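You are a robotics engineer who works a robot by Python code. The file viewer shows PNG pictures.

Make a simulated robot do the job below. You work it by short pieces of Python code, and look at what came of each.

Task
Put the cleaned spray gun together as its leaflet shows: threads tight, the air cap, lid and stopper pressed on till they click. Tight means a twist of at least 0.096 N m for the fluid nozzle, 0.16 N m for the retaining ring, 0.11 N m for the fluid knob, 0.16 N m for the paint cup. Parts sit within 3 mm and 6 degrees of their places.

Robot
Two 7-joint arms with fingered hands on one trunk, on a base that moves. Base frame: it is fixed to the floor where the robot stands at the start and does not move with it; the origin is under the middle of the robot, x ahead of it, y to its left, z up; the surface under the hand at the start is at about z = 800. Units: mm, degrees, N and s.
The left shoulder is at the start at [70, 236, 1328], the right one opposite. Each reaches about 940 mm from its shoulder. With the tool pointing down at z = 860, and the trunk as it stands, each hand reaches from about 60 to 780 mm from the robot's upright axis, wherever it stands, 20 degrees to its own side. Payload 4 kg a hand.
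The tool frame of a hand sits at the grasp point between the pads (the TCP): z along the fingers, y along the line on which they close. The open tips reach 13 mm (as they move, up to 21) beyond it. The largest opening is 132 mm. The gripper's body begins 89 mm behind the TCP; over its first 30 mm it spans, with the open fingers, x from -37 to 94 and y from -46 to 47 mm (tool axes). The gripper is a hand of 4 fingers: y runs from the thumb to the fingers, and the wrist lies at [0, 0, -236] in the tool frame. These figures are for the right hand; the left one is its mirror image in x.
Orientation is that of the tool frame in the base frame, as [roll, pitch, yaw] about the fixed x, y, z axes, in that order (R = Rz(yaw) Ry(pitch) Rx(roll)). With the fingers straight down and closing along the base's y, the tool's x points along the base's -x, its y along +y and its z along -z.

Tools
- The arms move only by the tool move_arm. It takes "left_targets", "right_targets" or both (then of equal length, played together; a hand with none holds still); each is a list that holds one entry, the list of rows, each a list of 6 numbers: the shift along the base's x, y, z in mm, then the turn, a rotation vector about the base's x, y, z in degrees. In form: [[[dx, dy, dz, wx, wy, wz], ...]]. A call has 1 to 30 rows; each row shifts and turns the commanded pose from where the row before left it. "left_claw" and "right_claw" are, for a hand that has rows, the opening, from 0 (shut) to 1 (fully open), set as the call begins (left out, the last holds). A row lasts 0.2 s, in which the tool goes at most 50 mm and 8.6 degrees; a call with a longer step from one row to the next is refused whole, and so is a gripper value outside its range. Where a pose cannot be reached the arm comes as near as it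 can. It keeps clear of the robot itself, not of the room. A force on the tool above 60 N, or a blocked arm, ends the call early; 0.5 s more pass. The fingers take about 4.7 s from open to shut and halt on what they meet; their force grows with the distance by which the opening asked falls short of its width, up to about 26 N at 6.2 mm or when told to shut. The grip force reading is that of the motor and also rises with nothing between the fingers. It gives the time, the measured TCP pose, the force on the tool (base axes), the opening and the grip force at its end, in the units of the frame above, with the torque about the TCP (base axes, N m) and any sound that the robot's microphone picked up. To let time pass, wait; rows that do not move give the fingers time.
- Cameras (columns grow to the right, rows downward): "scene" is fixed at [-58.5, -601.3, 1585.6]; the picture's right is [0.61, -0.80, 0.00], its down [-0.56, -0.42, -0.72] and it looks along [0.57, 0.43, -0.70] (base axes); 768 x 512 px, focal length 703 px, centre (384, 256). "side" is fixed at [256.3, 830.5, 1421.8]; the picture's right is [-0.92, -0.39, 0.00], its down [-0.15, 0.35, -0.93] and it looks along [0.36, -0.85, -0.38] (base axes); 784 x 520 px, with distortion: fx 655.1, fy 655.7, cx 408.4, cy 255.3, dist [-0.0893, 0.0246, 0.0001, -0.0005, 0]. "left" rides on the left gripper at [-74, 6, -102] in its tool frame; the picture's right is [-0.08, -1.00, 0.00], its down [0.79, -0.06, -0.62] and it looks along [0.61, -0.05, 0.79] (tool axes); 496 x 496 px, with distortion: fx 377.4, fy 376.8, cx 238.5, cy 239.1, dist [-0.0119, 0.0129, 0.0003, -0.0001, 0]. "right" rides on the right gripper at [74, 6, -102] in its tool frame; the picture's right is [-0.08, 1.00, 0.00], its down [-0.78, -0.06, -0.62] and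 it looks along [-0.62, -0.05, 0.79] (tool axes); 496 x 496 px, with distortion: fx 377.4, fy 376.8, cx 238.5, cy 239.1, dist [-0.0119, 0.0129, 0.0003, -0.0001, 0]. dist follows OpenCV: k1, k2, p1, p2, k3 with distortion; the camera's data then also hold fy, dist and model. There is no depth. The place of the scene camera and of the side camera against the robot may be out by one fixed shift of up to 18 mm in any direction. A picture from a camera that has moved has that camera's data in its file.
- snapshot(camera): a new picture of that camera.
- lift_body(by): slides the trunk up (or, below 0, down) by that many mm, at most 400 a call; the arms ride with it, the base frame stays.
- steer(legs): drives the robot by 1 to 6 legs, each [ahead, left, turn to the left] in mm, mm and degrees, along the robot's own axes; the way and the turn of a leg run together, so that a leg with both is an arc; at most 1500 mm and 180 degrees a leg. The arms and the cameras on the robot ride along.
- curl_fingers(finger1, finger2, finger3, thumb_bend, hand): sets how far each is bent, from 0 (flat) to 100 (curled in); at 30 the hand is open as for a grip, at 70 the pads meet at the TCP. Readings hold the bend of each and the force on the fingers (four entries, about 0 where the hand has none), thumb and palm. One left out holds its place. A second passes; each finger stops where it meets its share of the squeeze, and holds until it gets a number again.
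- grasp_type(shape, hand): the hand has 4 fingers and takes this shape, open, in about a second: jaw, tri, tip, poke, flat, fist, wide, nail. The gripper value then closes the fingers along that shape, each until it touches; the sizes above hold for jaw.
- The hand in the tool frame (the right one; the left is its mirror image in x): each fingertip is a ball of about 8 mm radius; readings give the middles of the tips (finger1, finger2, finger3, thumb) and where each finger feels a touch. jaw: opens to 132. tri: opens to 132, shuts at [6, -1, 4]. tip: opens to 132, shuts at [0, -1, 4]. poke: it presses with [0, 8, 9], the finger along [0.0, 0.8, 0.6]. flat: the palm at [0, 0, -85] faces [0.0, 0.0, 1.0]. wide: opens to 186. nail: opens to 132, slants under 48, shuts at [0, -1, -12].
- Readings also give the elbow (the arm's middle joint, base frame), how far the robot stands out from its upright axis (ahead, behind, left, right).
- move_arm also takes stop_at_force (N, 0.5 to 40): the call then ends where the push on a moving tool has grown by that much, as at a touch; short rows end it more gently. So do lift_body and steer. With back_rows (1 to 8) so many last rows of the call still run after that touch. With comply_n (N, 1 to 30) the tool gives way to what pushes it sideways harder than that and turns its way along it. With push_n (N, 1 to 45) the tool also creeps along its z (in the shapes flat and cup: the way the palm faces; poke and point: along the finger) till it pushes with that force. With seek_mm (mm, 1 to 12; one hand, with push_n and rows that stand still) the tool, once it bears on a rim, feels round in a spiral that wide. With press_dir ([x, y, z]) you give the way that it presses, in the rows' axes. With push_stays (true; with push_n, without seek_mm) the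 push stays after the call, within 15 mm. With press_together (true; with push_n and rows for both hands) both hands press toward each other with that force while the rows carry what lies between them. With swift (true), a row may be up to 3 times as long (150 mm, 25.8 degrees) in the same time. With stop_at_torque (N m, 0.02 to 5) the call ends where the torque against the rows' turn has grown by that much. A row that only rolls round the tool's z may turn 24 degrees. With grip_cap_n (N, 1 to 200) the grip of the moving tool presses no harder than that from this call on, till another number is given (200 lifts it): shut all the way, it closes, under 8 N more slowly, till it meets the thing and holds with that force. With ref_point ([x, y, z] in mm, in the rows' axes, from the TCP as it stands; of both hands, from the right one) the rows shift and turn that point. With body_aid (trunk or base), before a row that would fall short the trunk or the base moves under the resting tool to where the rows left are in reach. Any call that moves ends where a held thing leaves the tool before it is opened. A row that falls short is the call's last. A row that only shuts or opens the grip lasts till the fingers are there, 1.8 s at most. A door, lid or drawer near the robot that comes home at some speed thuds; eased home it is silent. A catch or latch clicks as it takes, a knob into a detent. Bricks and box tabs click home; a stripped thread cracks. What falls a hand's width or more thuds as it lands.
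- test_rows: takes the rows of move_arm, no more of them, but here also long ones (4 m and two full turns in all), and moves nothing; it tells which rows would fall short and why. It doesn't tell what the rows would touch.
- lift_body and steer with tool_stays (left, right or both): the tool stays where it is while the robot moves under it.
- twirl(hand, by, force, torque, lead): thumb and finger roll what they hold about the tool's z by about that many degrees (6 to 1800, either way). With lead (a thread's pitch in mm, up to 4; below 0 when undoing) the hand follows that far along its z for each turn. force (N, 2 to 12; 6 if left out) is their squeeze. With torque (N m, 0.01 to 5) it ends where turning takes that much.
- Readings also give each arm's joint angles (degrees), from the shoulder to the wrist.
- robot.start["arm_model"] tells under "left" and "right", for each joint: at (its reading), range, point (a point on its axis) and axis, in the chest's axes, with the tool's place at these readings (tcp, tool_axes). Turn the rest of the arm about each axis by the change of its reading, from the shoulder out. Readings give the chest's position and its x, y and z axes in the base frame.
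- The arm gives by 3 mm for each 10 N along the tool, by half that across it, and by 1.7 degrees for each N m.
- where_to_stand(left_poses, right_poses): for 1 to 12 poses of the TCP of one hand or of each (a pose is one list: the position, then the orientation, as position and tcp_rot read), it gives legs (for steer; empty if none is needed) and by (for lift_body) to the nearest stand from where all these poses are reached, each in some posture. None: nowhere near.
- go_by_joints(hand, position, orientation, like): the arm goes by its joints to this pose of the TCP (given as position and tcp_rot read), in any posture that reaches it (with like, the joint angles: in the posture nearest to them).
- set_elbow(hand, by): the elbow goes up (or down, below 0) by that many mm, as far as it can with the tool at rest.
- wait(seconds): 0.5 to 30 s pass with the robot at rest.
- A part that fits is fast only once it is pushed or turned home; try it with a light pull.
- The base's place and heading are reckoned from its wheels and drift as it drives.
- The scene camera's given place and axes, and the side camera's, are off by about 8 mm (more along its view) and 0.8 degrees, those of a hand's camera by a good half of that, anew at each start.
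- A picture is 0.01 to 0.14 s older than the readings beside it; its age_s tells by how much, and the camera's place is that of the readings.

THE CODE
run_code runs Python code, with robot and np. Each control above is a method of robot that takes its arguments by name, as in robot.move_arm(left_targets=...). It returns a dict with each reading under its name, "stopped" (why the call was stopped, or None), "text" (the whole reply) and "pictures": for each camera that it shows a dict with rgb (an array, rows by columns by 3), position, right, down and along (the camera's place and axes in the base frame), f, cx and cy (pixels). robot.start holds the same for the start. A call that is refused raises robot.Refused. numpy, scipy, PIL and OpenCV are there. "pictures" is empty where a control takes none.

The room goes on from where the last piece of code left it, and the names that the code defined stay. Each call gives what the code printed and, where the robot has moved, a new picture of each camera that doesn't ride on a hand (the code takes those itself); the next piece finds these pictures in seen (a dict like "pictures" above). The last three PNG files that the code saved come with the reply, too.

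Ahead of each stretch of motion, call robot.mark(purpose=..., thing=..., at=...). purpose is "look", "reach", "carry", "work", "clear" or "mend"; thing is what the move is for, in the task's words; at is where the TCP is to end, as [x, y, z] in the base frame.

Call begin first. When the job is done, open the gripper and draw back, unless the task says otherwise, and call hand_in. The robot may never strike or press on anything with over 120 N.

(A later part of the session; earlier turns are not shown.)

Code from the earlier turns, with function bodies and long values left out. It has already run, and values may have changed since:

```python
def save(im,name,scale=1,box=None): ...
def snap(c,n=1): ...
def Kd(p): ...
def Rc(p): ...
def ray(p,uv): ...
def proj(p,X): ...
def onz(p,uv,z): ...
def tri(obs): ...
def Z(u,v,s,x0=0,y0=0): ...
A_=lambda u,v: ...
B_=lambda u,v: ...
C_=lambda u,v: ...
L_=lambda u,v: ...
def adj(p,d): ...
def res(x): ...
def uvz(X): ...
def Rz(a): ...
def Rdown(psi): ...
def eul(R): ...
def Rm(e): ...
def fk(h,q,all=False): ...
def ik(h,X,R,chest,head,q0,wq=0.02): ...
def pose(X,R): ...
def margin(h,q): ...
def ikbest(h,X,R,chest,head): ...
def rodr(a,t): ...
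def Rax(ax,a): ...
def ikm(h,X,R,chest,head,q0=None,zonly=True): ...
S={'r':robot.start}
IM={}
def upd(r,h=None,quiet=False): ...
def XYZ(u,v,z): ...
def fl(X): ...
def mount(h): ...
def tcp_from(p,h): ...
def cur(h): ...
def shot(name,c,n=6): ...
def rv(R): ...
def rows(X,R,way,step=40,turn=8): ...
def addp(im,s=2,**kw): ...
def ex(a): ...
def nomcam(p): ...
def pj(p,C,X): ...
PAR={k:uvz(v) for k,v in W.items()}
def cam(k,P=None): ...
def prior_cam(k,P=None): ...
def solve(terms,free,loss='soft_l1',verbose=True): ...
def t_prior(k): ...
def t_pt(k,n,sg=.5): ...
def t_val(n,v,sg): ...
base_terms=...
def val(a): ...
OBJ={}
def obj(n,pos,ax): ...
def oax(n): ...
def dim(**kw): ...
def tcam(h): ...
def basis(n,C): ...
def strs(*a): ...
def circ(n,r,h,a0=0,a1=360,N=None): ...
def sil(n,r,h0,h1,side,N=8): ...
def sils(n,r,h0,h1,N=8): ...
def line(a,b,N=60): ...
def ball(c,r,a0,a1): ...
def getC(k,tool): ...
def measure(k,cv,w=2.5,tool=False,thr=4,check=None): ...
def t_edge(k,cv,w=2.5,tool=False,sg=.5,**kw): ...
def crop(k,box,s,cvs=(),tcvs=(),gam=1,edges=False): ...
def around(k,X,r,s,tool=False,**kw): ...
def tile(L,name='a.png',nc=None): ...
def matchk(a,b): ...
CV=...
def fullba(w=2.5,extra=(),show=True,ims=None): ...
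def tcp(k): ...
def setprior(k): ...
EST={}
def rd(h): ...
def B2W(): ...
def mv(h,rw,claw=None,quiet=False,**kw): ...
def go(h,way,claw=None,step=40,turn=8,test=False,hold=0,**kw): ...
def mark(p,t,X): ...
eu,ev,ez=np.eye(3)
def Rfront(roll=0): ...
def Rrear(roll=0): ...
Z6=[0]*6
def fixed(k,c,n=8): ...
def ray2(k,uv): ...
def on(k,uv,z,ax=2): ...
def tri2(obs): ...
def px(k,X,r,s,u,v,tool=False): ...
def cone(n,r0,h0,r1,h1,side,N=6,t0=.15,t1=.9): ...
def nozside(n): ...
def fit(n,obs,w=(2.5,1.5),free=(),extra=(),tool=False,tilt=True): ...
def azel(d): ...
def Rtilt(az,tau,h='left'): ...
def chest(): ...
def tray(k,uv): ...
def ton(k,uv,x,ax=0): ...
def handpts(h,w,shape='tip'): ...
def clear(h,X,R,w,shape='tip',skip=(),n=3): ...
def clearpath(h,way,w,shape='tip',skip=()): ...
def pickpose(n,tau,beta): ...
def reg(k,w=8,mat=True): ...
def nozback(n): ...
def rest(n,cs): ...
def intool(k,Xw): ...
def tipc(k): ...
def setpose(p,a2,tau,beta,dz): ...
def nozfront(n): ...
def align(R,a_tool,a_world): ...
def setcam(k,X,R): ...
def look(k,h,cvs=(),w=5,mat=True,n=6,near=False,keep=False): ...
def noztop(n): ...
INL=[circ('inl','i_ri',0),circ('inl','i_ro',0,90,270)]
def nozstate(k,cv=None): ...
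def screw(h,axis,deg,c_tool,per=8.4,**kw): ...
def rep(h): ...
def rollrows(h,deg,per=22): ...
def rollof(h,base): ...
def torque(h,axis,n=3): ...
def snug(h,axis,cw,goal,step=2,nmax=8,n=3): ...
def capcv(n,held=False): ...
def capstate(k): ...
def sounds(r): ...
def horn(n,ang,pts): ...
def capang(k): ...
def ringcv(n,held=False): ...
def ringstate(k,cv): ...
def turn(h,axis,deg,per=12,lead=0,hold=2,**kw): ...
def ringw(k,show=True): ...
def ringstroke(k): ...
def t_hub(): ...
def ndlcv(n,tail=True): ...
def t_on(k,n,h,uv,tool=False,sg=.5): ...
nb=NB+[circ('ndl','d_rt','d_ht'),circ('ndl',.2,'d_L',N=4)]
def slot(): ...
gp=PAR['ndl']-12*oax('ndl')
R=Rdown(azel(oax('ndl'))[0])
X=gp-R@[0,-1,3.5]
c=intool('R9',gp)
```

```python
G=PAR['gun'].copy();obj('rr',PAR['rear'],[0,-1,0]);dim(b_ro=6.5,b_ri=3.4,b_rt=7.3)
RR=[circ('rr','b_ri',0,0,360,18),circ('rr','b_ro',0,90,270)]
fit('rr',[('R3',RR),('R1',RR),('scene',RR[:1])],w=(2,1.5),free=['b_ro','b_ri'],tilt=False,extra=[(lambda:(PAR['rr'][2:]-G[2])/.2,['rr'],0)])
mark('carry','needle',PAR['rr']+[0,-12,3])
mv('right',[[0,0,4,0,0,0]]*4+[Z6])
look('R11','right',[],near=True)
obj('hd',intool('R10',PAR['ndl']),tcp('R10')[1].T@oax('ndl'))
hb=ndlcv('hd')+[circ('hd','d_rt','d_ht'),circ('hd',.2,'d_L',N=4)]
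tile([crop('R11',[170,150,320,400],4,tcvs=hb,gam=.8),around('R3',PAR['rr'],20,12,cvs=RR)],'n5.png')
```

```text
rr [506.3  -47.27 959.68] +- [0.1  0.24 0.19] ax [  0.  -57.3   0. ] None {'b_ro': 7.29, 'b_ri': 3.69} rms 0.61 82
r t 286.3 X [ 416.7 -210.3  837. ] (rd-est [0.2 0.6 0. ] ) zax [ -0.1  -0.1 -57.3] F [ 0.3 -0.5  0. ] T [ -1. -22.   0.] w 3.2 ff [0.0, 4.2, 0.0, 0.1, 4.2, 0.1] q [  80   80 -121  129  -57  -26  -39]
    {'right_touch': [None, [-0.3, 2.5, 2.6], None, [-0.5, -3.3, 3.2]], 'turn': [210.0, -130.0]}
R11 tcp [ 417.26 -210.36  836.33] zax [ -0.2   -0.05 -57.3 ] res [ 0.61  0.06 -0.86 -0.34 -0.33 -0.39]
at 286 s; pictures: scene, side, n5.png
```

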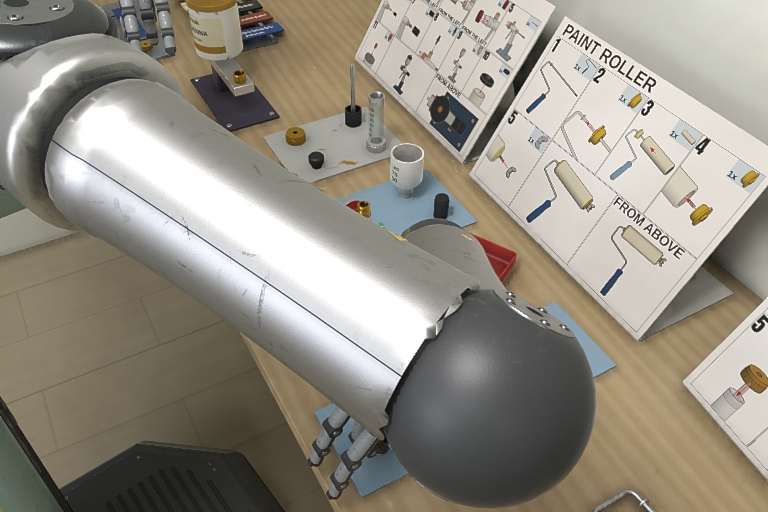

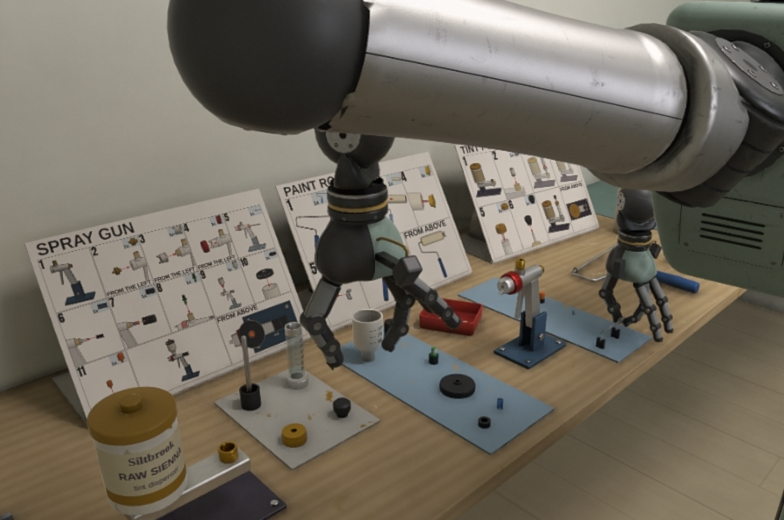

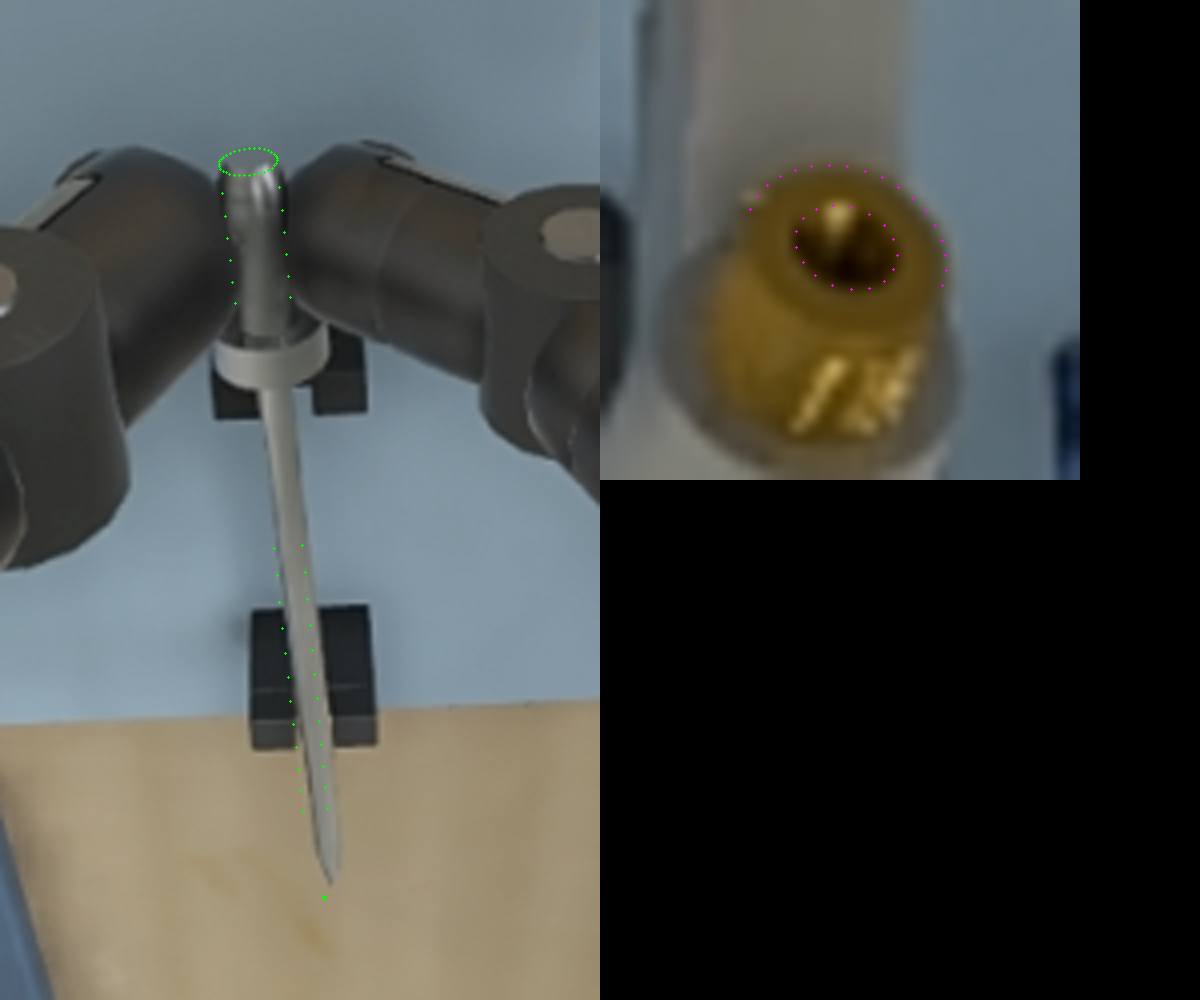

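```python
def fithd(k,tip,tail=(251,162),col=(271,328),s=4,o=(170,150)):
    zc=lambda:np.array([(PAR['hd']-12*oax('hd'))[2]-3.0])/.1
    fit('hd',[(k,[])],w=(1.5,),tool=True,extra=[t_on(k,'hd','d_L',tip,True,.2),t_on(k,'hd','d_ht',Z(*tail,s,*o),True,.3)]+[(zc,['hd','hd_t'],0)])
    return PAR['hd']+val('d_L')*oax('hd')
tp_=fithd('R11',Z(332,885,4,170,150))
AX=-oax('gun');AX=np.array([-.003,1,0.]);B=PAR['rr'].copy()
R=align(Rdown(90),oax('hd'),AX);X=B-AX*12-R@tp_;X0,R0_=EST['right']
way=[(X0+[20,0,70],R0_),(X-[0,35,0],R),(X,R,12)];print(clearpath('right',way,6,skip=['needle']));go('right',way+[(X+[0,90,0],R)],test=True)
go('right',way,hold=1,step=30)
RB=[circ('rr','b_ri',0,0,360,18),circ('rr','b_ro',0,90,270)]+INL
look('R12','right',RB,w=6,keep=True);fixed('S7','side')
hb=ndlcv('hd')+[circ('hd','d_rt','d_ht'),circ('hd',.2,'d_L',N=4)]
tile([crop('R12',[180,170,330,490],3,tcvs=hb,cvs=RB,gam=.8),crop('R12',[215,335,295,435],8,tcvs=hb,cvs=RB,gam=.8)],'n6.png')
```

```text
hd [-11.53  -0.33   2.43] +- [0.13 0.08 0.09] ax [-57.23   0.84  -2.7 ] [0.08 0.09] {} rms 0.05 10
[(26.9, 'table'), (71.5, 'ring'), (89.3, 'gun'), (96.1, 'stand')]
11 every row is in reach
right fingertips at the last pose, as now bent (base frame): [[354.0, -248.0, 962.0], [431.0, -257.0, 959.0], [372.0, -205.0, 960.0], [448.0, -265.0, 961.0]]
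r t 289.0 X [ 505.  -149.8  962.6] (rd-est [-1.1 -1.  -0. ] ) zax [  0.   -2.6 -57.2] F [ 0.8 -0.3 -0.5] T [-27. -12. -30.] w 3.2 ff [0.1, 4.0, 0.0, 0.0, 4.2, 0.0] q [ 104   64 -118  130  -77   -6  -16]
    {'right_touch': [None, [0.9, 1.6, 3.3], None, [0.4, -3.6, 3.5]], 'turn': [190.0, -150.0]}
R12 tcp [ 505.29 -150.01  962.97] zax [  0.06  -2.62 -57.24] res [ 0.22 -0.17  0.53 -0.27 -0.47 -0.25]
at 289 s; pictures: scene, side, n6.png
```

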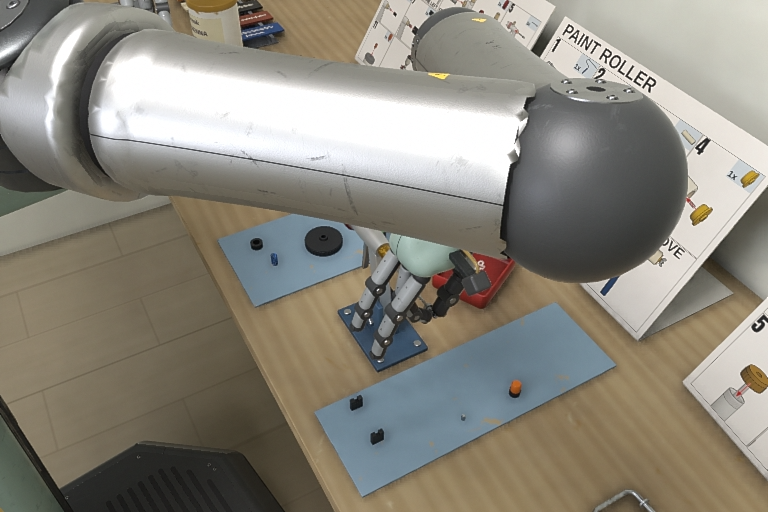

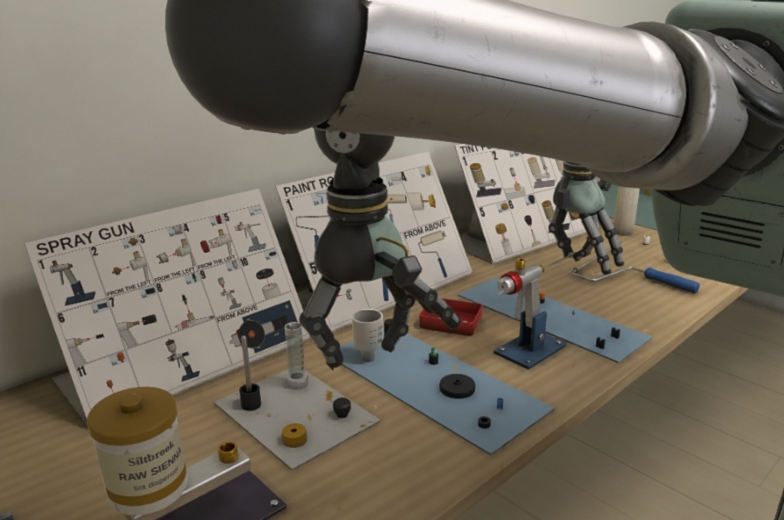

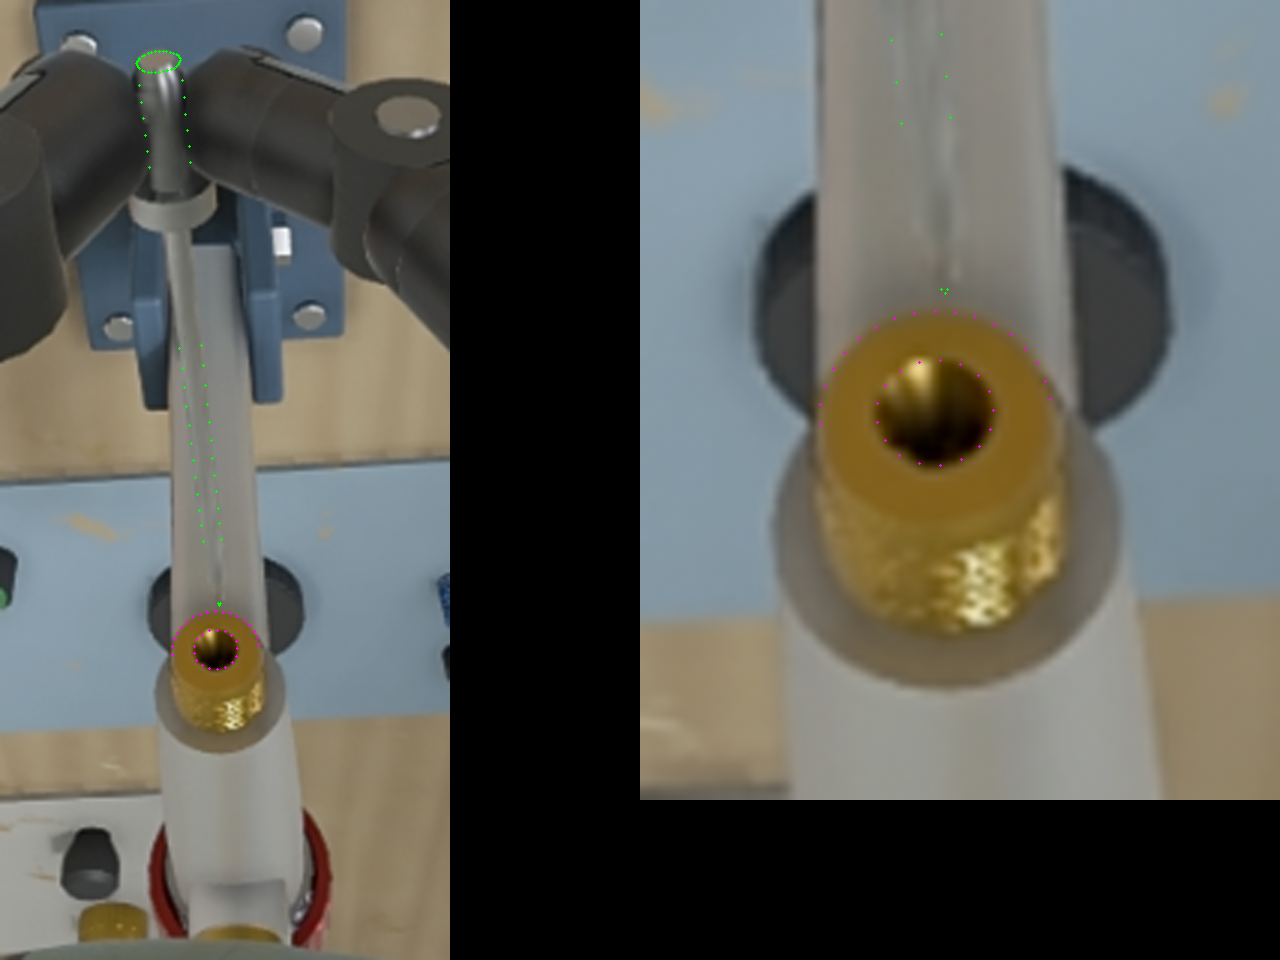

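```python
addp('R12',s=1,bolt2=Z(304,33,3,180,170),bolt1=Z(309,315,3,180,170),bolt4=Z(119,326,3,180,170))
CV['R3']=CV['R3']+RR;CV['R1']=CV['R1']+RR
base_terms.append((lambda:(PAR['rr'][2:]-PAR['gun'][2])/.1,['rr','gun'],0))
fullba(1.5,show=False);print(PAR['he_right'],PAR['ep2'],PAR['gun'],PAR['rr'],val('b_ri'),val('b_ro'))
G=PAR['gun'].copy();B=PAR['rr'].copy();AX=(G-B)/np.linalg.norm(G-B);print(AX*57.3)
tp_=fithd('R11',Z(332,885,4,170,150));EST['right']=tcp('R12')
R=align(Rdown(90),oax('hd'),AX);X=B-AX*1.5-R@tp_
go('right',[(X-AX*6,R,4),(X,R,3)],hold=1)
look('R13','right',RB[1:]+[circ('rr','b_ri',0,-100,100)],near=True);Xc,Rc2=tcp('R13');print('tip-bore',Xc+Rc2@tp_-B)
tile([crop('R13',[215,320,295,420],8,gam=.8),crop('R13',[215,320,295,420],8,tcvs=hb,cvs=RB,gam=.8)],'n7.png')
```

```text
it 2 rms 0.26 4514
[-0.58  0.13 -2.37 -0.19 -0.39 -0.08] [-1.14  1.93  0.18] [505.98  40.31 959.59] [506.25 -47.17 959.59] 3.699095026055333 7.369613283006574
[-0.18 57.3   0.  ]
hd [-11.51  -0.32   2.44] +- [0.13 0.08 0.09] ax [-57.23   0.84  -2.69] [0.08 0.09] {} rms 0.0 10
r t 290.3 X [ 505.8 -137.7  962.9] (rd-est [-0.2  0.5  0.4] ) zax [ -0.   -2.6 -57.2] F [ 1.   0.3 -1.1] T [ 34. -29. -40.] w 3.2 ff [0.1, 4.0, 0.0, 0.0, 4.2, 0.1] q [ 104   62 -117  130  -77   -6  -14]
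    {'right_touch': [None, [-0.4, 1.4, 3.1], None, [-0.5, -4.2, 2.1]], 'turn': [180.0, -160.0]}
R13 tcp [ 505.72 -137.65  963.34] zax [ -0.01  -2.59 -57.24] res [-0.29  0.17  0.61 -0.18 -0.13 -0.38]
tip-bore [-0.14 -0.92  0.93]
at 290 s; pictures: scene, side, n7.png
```

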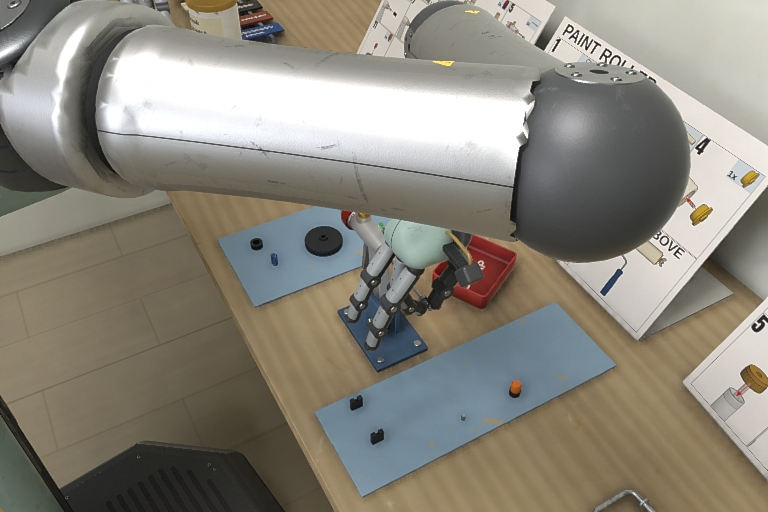

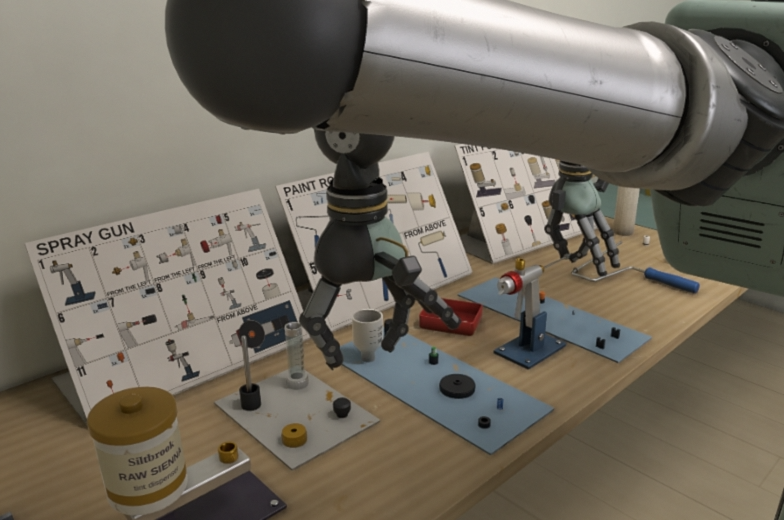

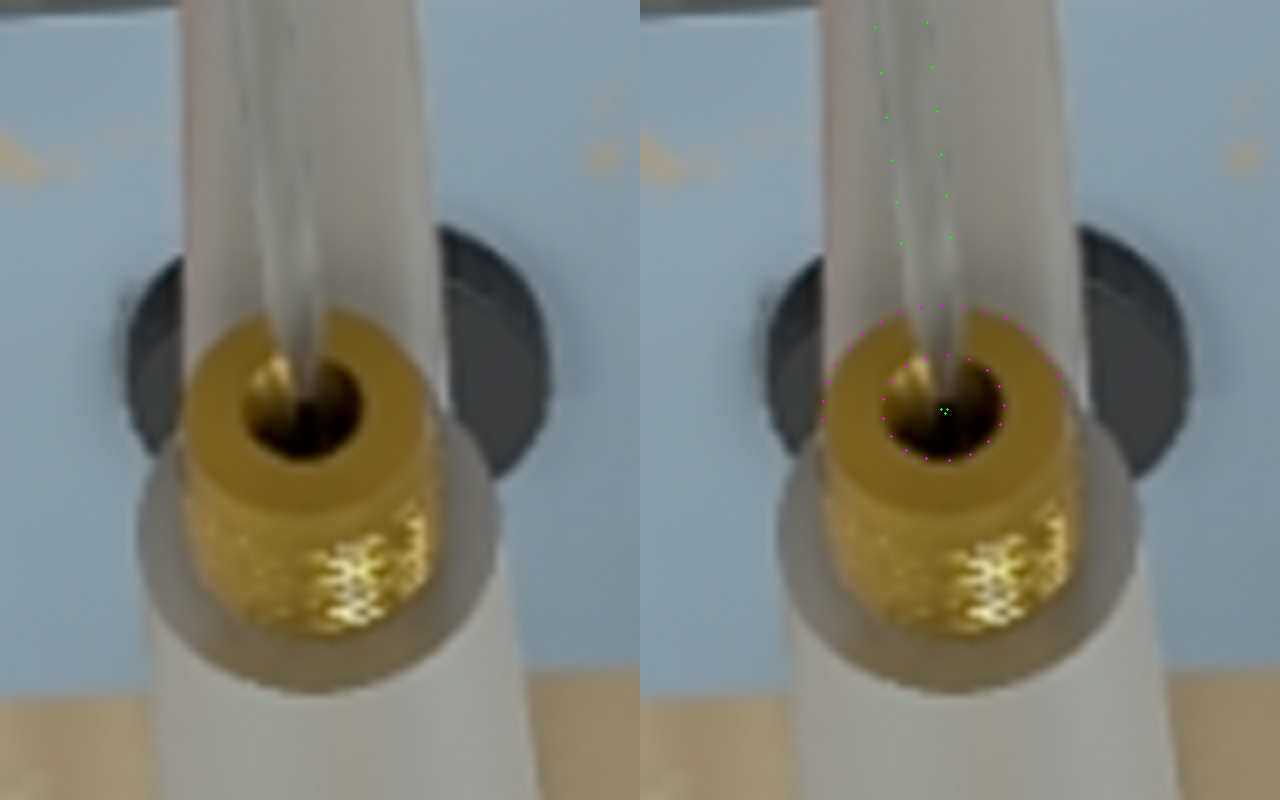

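```python
mark('work','needle',B+[0,-12,3])
mv('right',[np.r_[AX*2+[0.02,0,-.15],0,0,0]]*5+[np.r_[AX*3,0,0,0]]*10+[Z6]*2,stop_at_force=3)
RB2=[circ('rr','b_ri',0,-120,120),circ('rr','b_ro',0,90,150),circ('rr','b_ro',0,210,270)]+INL
look('R14','right',RB2,near=True);Xc,Rc2=tcp('R14');print('collar-bore',Xc+Rc2@PAR['hd']-B)
tile([crop('R14',[185,170,305,380],5,tcvs=hb,cvs=RB2,gam=.8)],'n8.png')
```

```text
r t 293.9 X [506.2 -99.4 962.6] (rd-est [ 0.5 -1.8 -0. ] ) zax [ -0.1  -2.6 -57.2] Fm [ 0.2  0.1 -0.1] T [  5.  13. -10.] w 1.9 ff [0.1, 4.2, 0.0, 0.0, 4.6, 0.1] q [ 106   54 -120  130  -73   -4   -6]
    {'right_touch': [None, [-0.4, 3.3, 3.2], None, [0.4, -2.7, 2.9]], 'turn': [180.0, -170.0]}
R14 tcp [506.47 -98.35 962.64] zax [ -0.05  -2.61 -57.24] res [ 0.2   1.53  0.12 -0.12 -0.52  0.1 ]
collar-bore [  0.7 -39.8   0.1]
at 294 s; pictures: scene, side, n8.png
```

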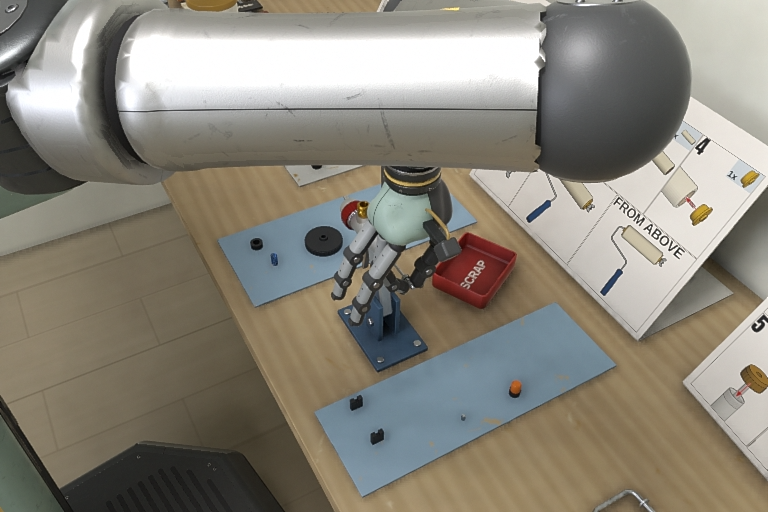

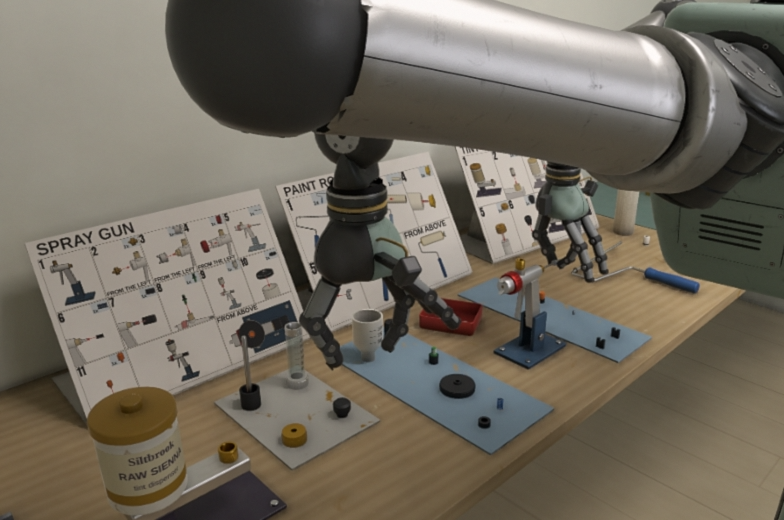

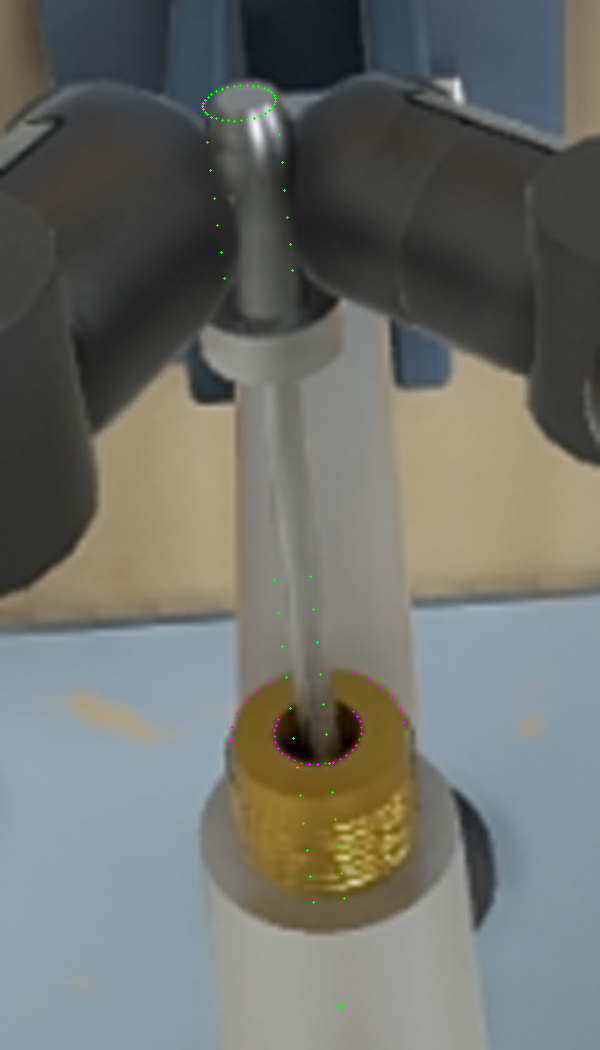

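```python
shot('R15','right');fixed('S8','side');fixed('C8','scene')
tile([crop('R15',[0,0,496,496],2)],'u1.png')
tile([around('S8',PAR['rr'],80,5),around('C8',PAR['rr'],80,5)],'u2.png')
print(rd('right'),EST['right'])
```

```text
(array([506.22, -99.4 , 962.57]), array([[-0.01, -1.  , -0.  ],
       [-1.  ,  0.01, -0.05],
       [ 0.05,  0.  , -1.  ]])) (array([506.47, -98.35, 962.64]), array([[-0.01, -1.  , -0.  ],
       [-1.  ,  0.01, -0.05],
       [ 0.05,  0.  , -1.  ]]))
at 294 s; pictures: u1.png, u2.png
```

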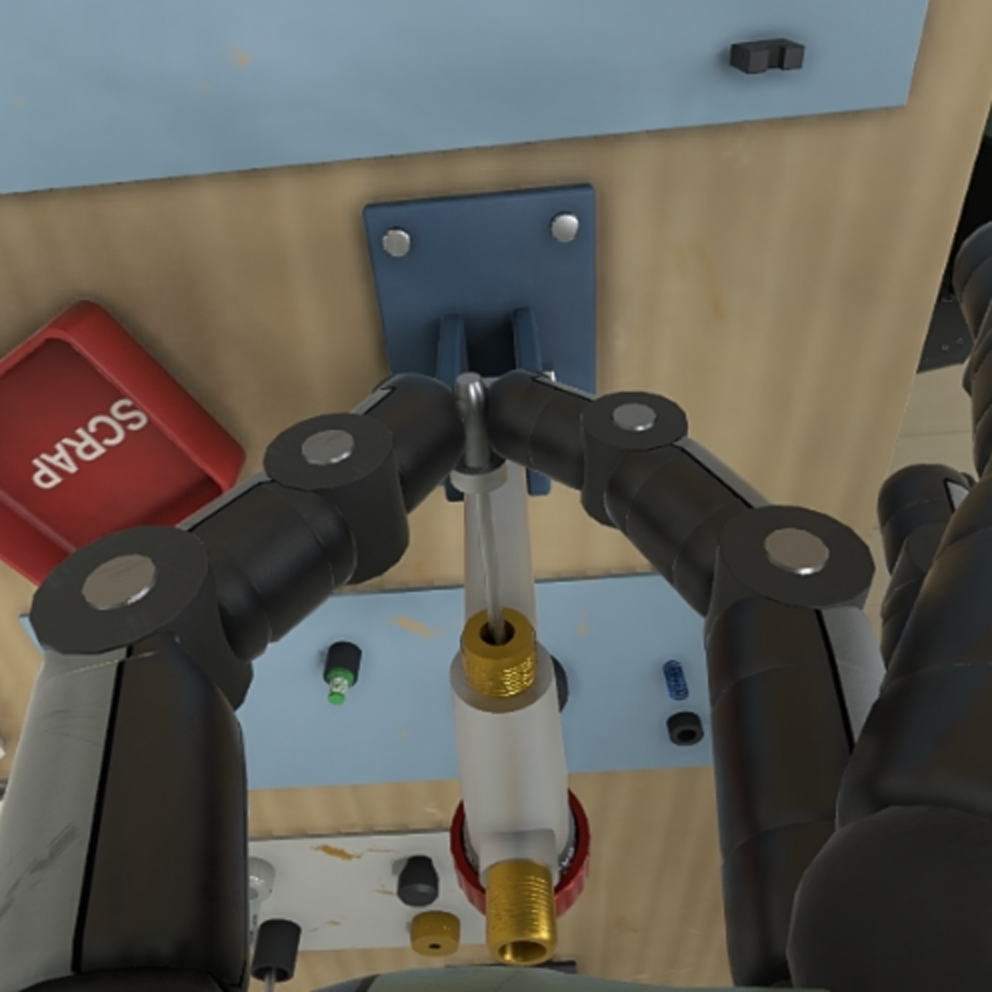

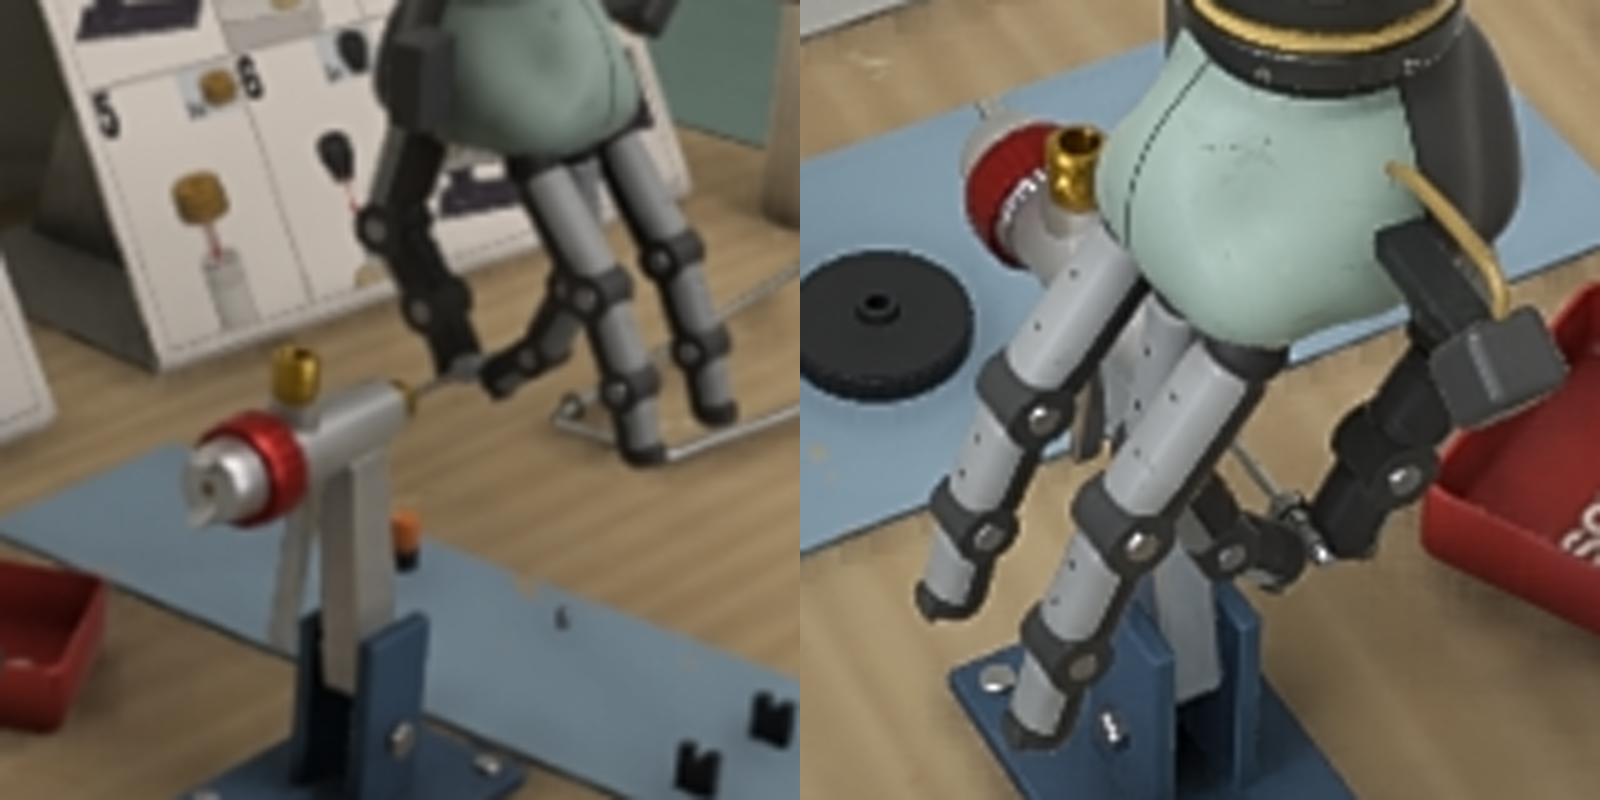

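```python
X,R=EST['right']
mark('work','needle',X+AX*40)
r=go('right',[(X+AX*35-0.3*eu,R,5),(X+AX*43-0.3*eu,R,1.0)],stop_at_force=3,hold=2)
print(sounds(r))
look('R16','right',RB2,near=True)
X,R=EST['right'];print(X+R@PAR['hd']-PAR['rr'])
fixed('S9','side')
tile([around('R16',PAR['rr'],60,8,gam=.8),around('S9',PAR['rr'],40,12)],'u3.png')
```

```text
r t 298.2 X [505.1 -56.9 962.6] (rd-est [0. 0. 0.] ) zax [  0.   -2.6 -57.2] Fm [-0.4 -3.8 -0. ] T [-17.  14. -20.] w 1.6 ff [0.1, 4.2, 0.0, 0.0, 5.1, 0.0] q [ 104   46 -117  129  -73   -4    0]
  STOP stopped in row 19 (right hand): the force on the tool changed by as much as was asked; the commanded pose now lies on the row's line, as far along as the tool got {'right_touch': [None, [0.2, 2.6, 3.4], None, [-0.9, -3.5, 3.2]], 'turn': [170.0, -170.0]}
{}
R16 tcp [505.7  -57.71 962.6 ] zax [ -0.    -2.56 -57.24] res [ 0.92 -1.2   0.08 -0.01  0.38  0.05]
[-0.07  0.84  0.06]
at 298 s; pictures: scene, side, u3.png
```

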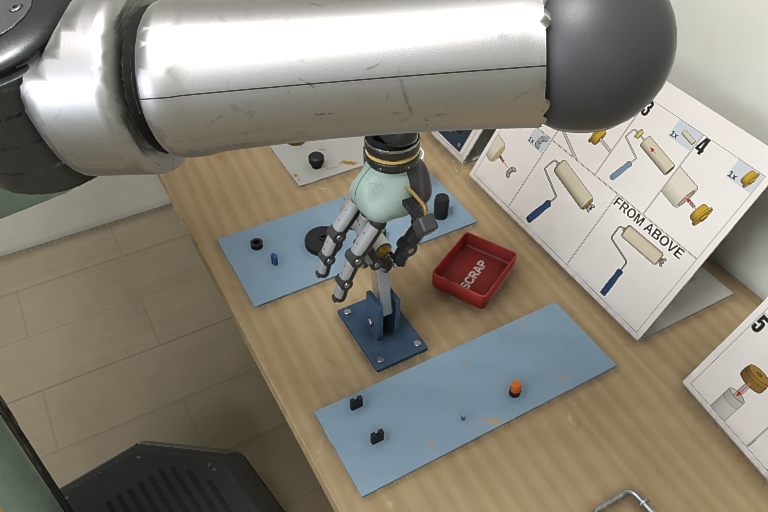

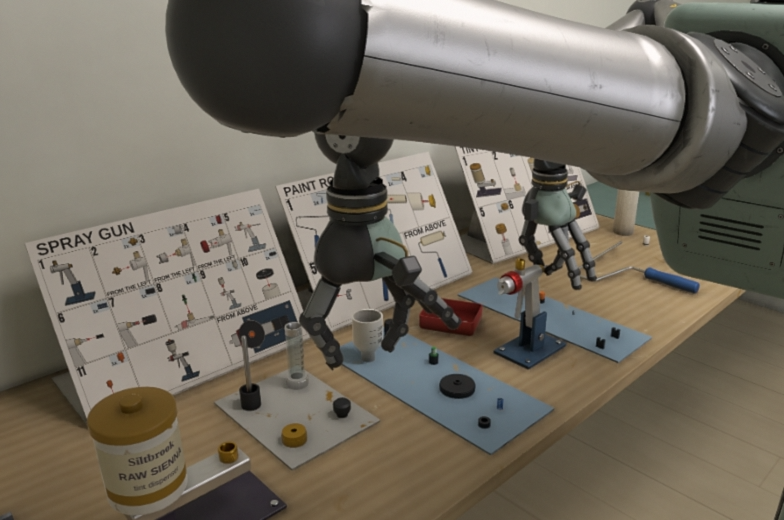

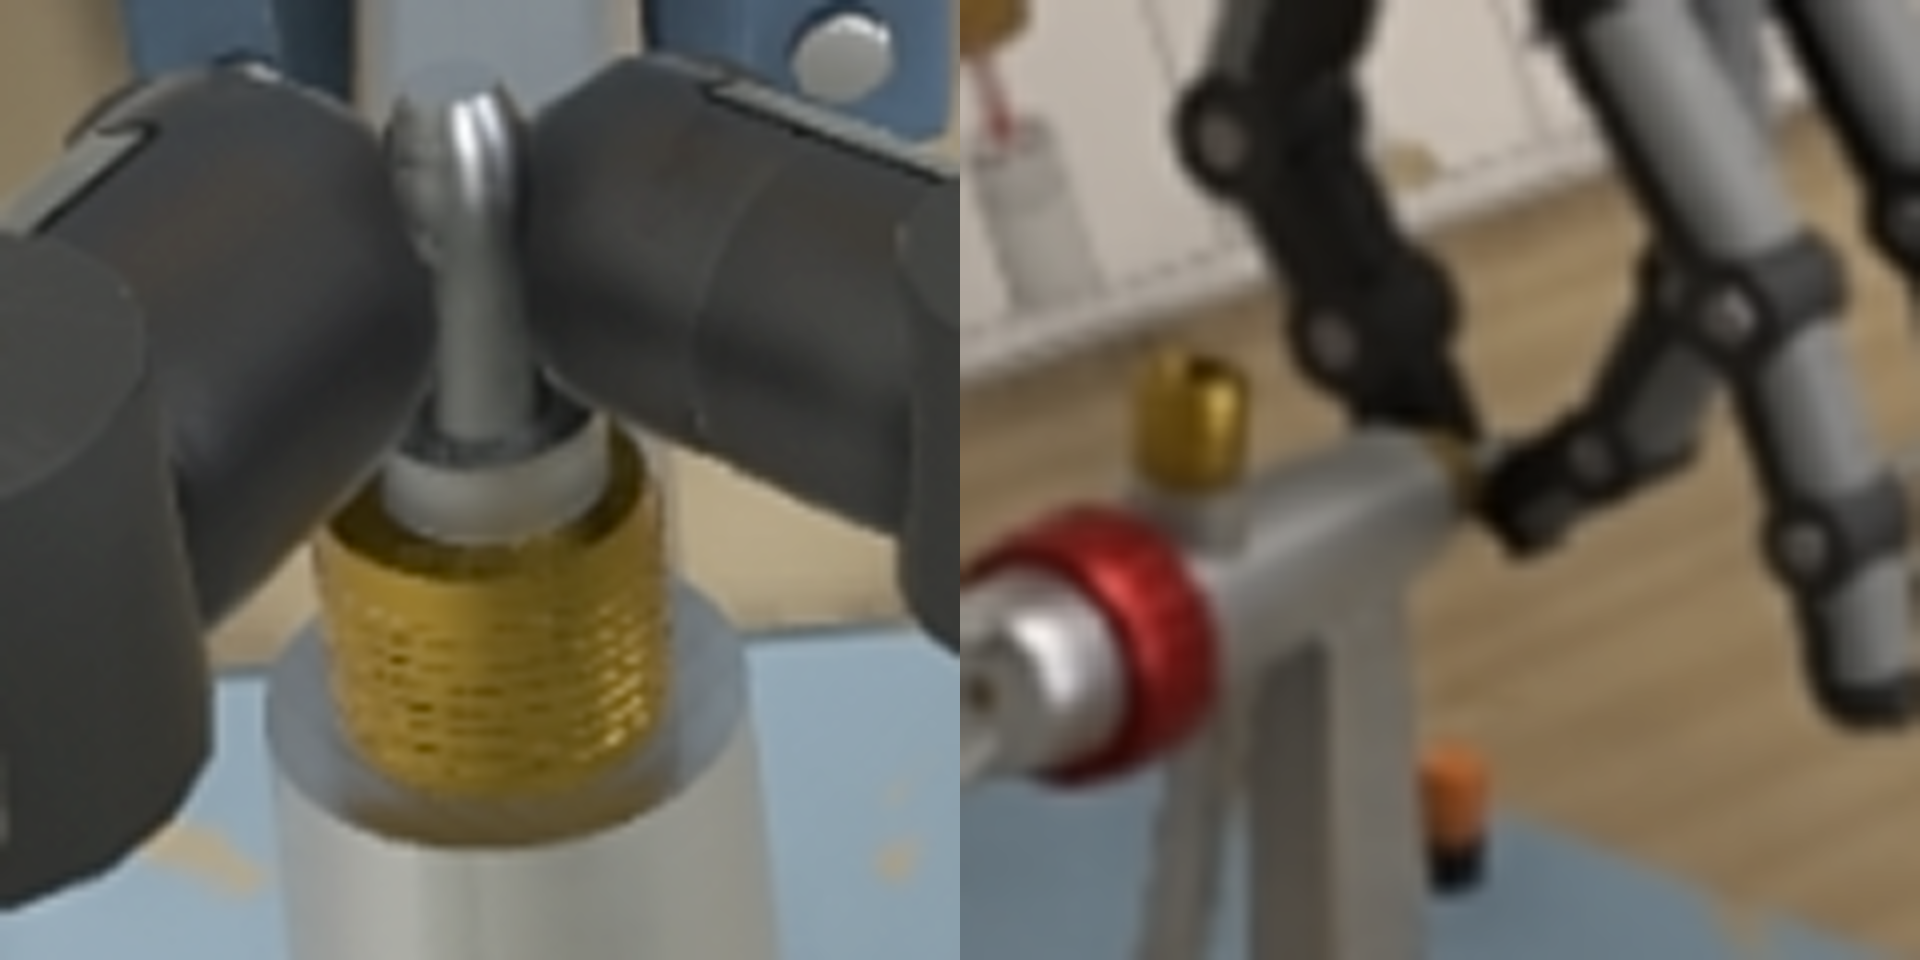

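```python
L=[];ks=[]
for k in IM:
    if IM[k].get('cam') in('left','right') and 'c_'+k in PAR:
        try:
            C=getC(k,False);x=pj(IM[k],C,PAR['spring'])[0];d=np.linalg.norm(C[0]-PAR['spring']);x2=pj(IM[k],C,PAR['knob'])[0];d2=np.linalg.norm(C[0]-PAR['knob'])
            if 0<x[0]<496 and 0<x[1]<496 and (PAR['spring']-C[0])@C[1][:,2]>0: ks.append((round(d),k))
        except Exception as e: print(k,e)
ks.sort();print(ks)
tile([around(k,PAR['spring']-[0,0,9],40,6,gam=.7) for d,k in ks[:8]],'u4.png',4)
print(PAR['spring'],PAR['knob'],OBJ.keys())
```

```text
[(138, 'L16'), (138, 'L6'), (139, 'L15'), (139, 'L5'), (140, 'L13'), (140, 't3'), (151, 'L18'), (154, 't4'), (163, 't5'), (166, 'L14'), (169, 'L17'), (170, 'L7'), (171, 'L8'), (195, 'L4'), (273, 'L3'), (382, 'R16'), (413, 'R14'), (445, 'R13'), (455, 'R12'), (457, 'L0'), (466, 'R4'), (562, 'R1'), (585, 'R3'), (882, 'R2')]
[424.94 155.49 822.32] [708.26 130.15 842.37] dict_keys(['gun', 'inl', 'noz', 'lido', 'hnoz', 'nz2', 'nz3', 'hn', 'hold', 'nz4', 'nz5', 'nzg', 'cap', 'hcap', 'capg', 'rng', 'hr', 'rg', 'ndl', 'rr', 'hd'])
at 298 s; pictures: u4.png
```

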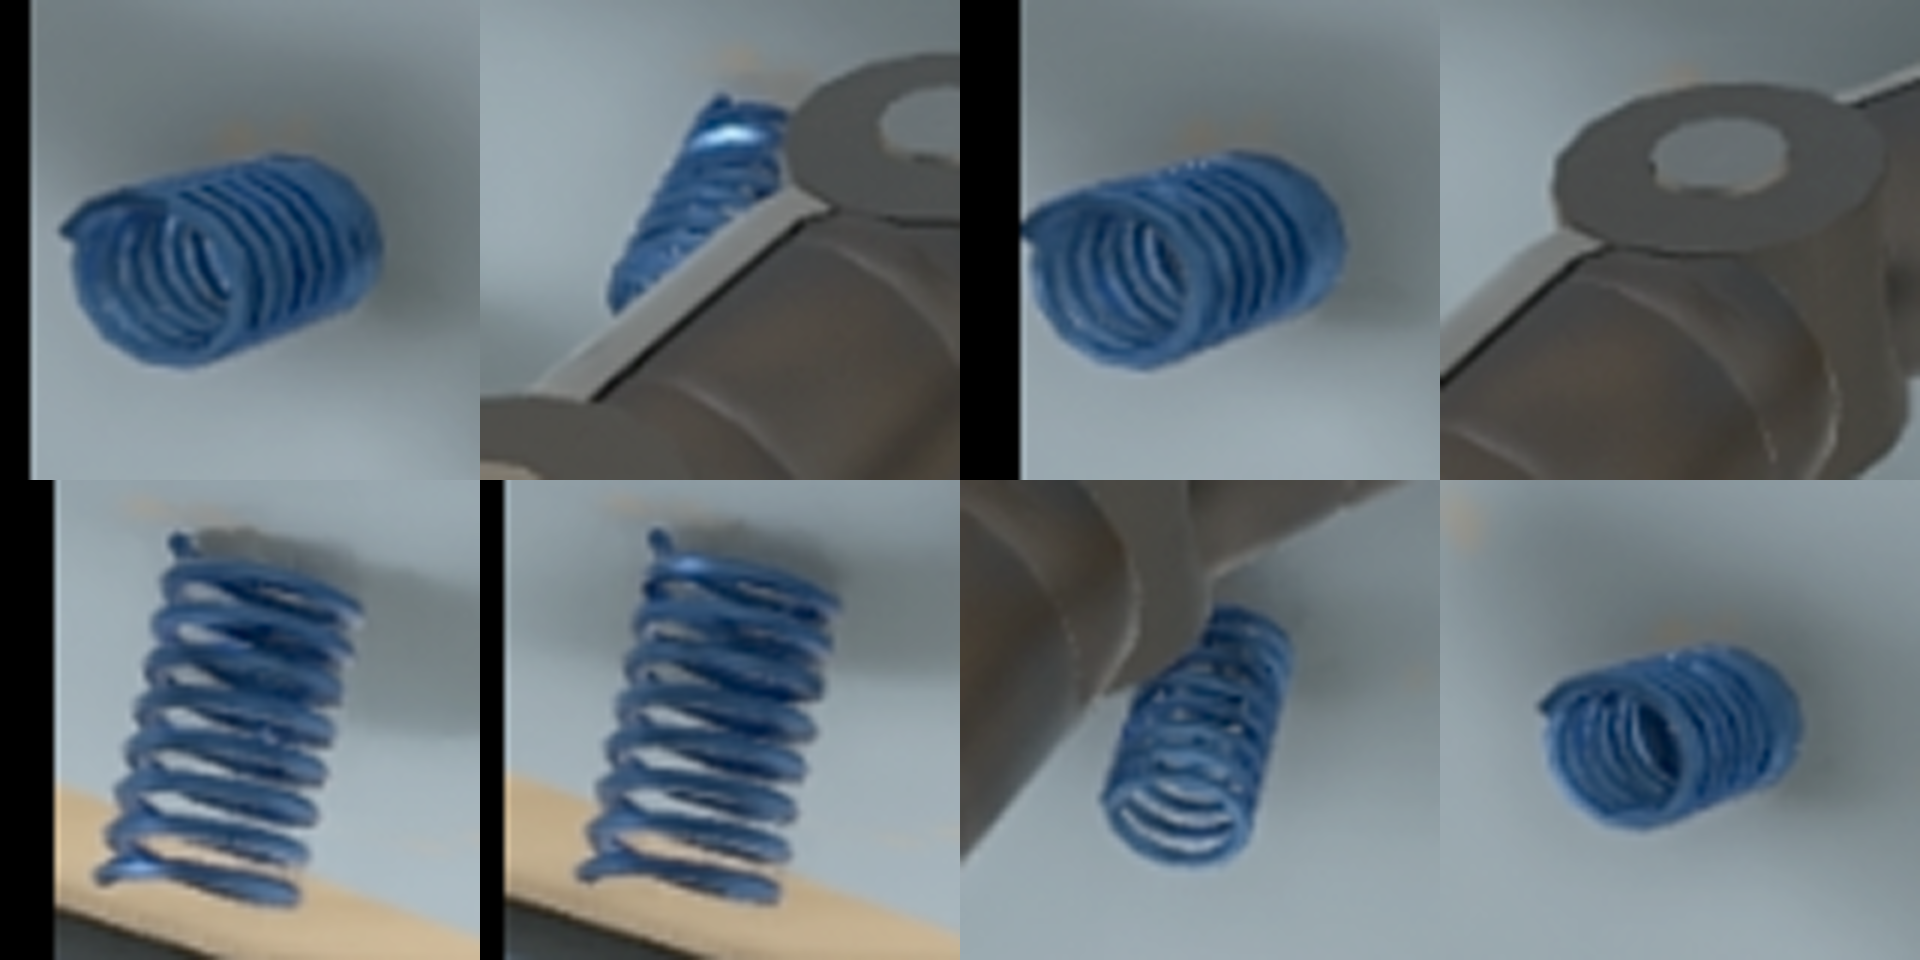

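```python
obj('spr',[424.94,155.49,803.4],[0,0,1]);dim(spr_r=5,spr_h=18.5)
SP=lambda n:sils(n,'spr_r',2,17)+[circ(n,'spr_r','spr_h',100,260),circ(n,'spr_r',0.6,-70,70)]
obs=[(k,SP('spr')) for k in['L16','L15','t4','L17']]+[('L13',sils('spr','spr_r',2,17,20)),('L18',[circ('spr','spr_r','spr_h',100,260)])]
fit('spr',obs,w=(3,2,1.5),free=('spr_r','spr_h'),tilt=False)
tile([around(k,PAR['spr']+[0,0,9],40,6,gam=.7,cvs=SP('spr')) for k in['L16','L15','t4','L17','L13','L18','L14','L8']],'u5.png',4)
def near(X,n=8):
    ks=[]
    for k in IM:
        if IM[k].get('cam') in('left','right') and 'c_'+k in PAR:
            C=getC(k,False);x=pj(IM[k],C,X)[0];d=np.linalg.norm(C[0]-X)
            if 0<x[0]<496 and 0<x[1]<496 and (X-C[0])@C[1][:,2]>0: ks.append((round(d),k))
    return sorted(ks)[:n]
ks=near(PAR['knob'],12);print(ks)
tile([around(k,PAR['knob']-[0,0,18],40,6,gam=.5) for d,k in ks],'u6.png',4)
```

```text
spr [425.4  154.86 804.82] +- [0.02 0.05 0.12] ax [ 0.   0.  57.3] None {'spr_r': 4.85, 'spr_h': 16.43} rms 1.04 188
[(387, 'L13'), (387, 't3'), (390, 'L3'), (390, 'L7'), (391, 'L8'), (397, 'L4'), (402, 'R16'), (412, 't5'), (415, 'L17'), (429, 'R14'), (438, 'L54'), (457, 'R13')]
at 298 s; pictures: u5.png, u6.png
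```

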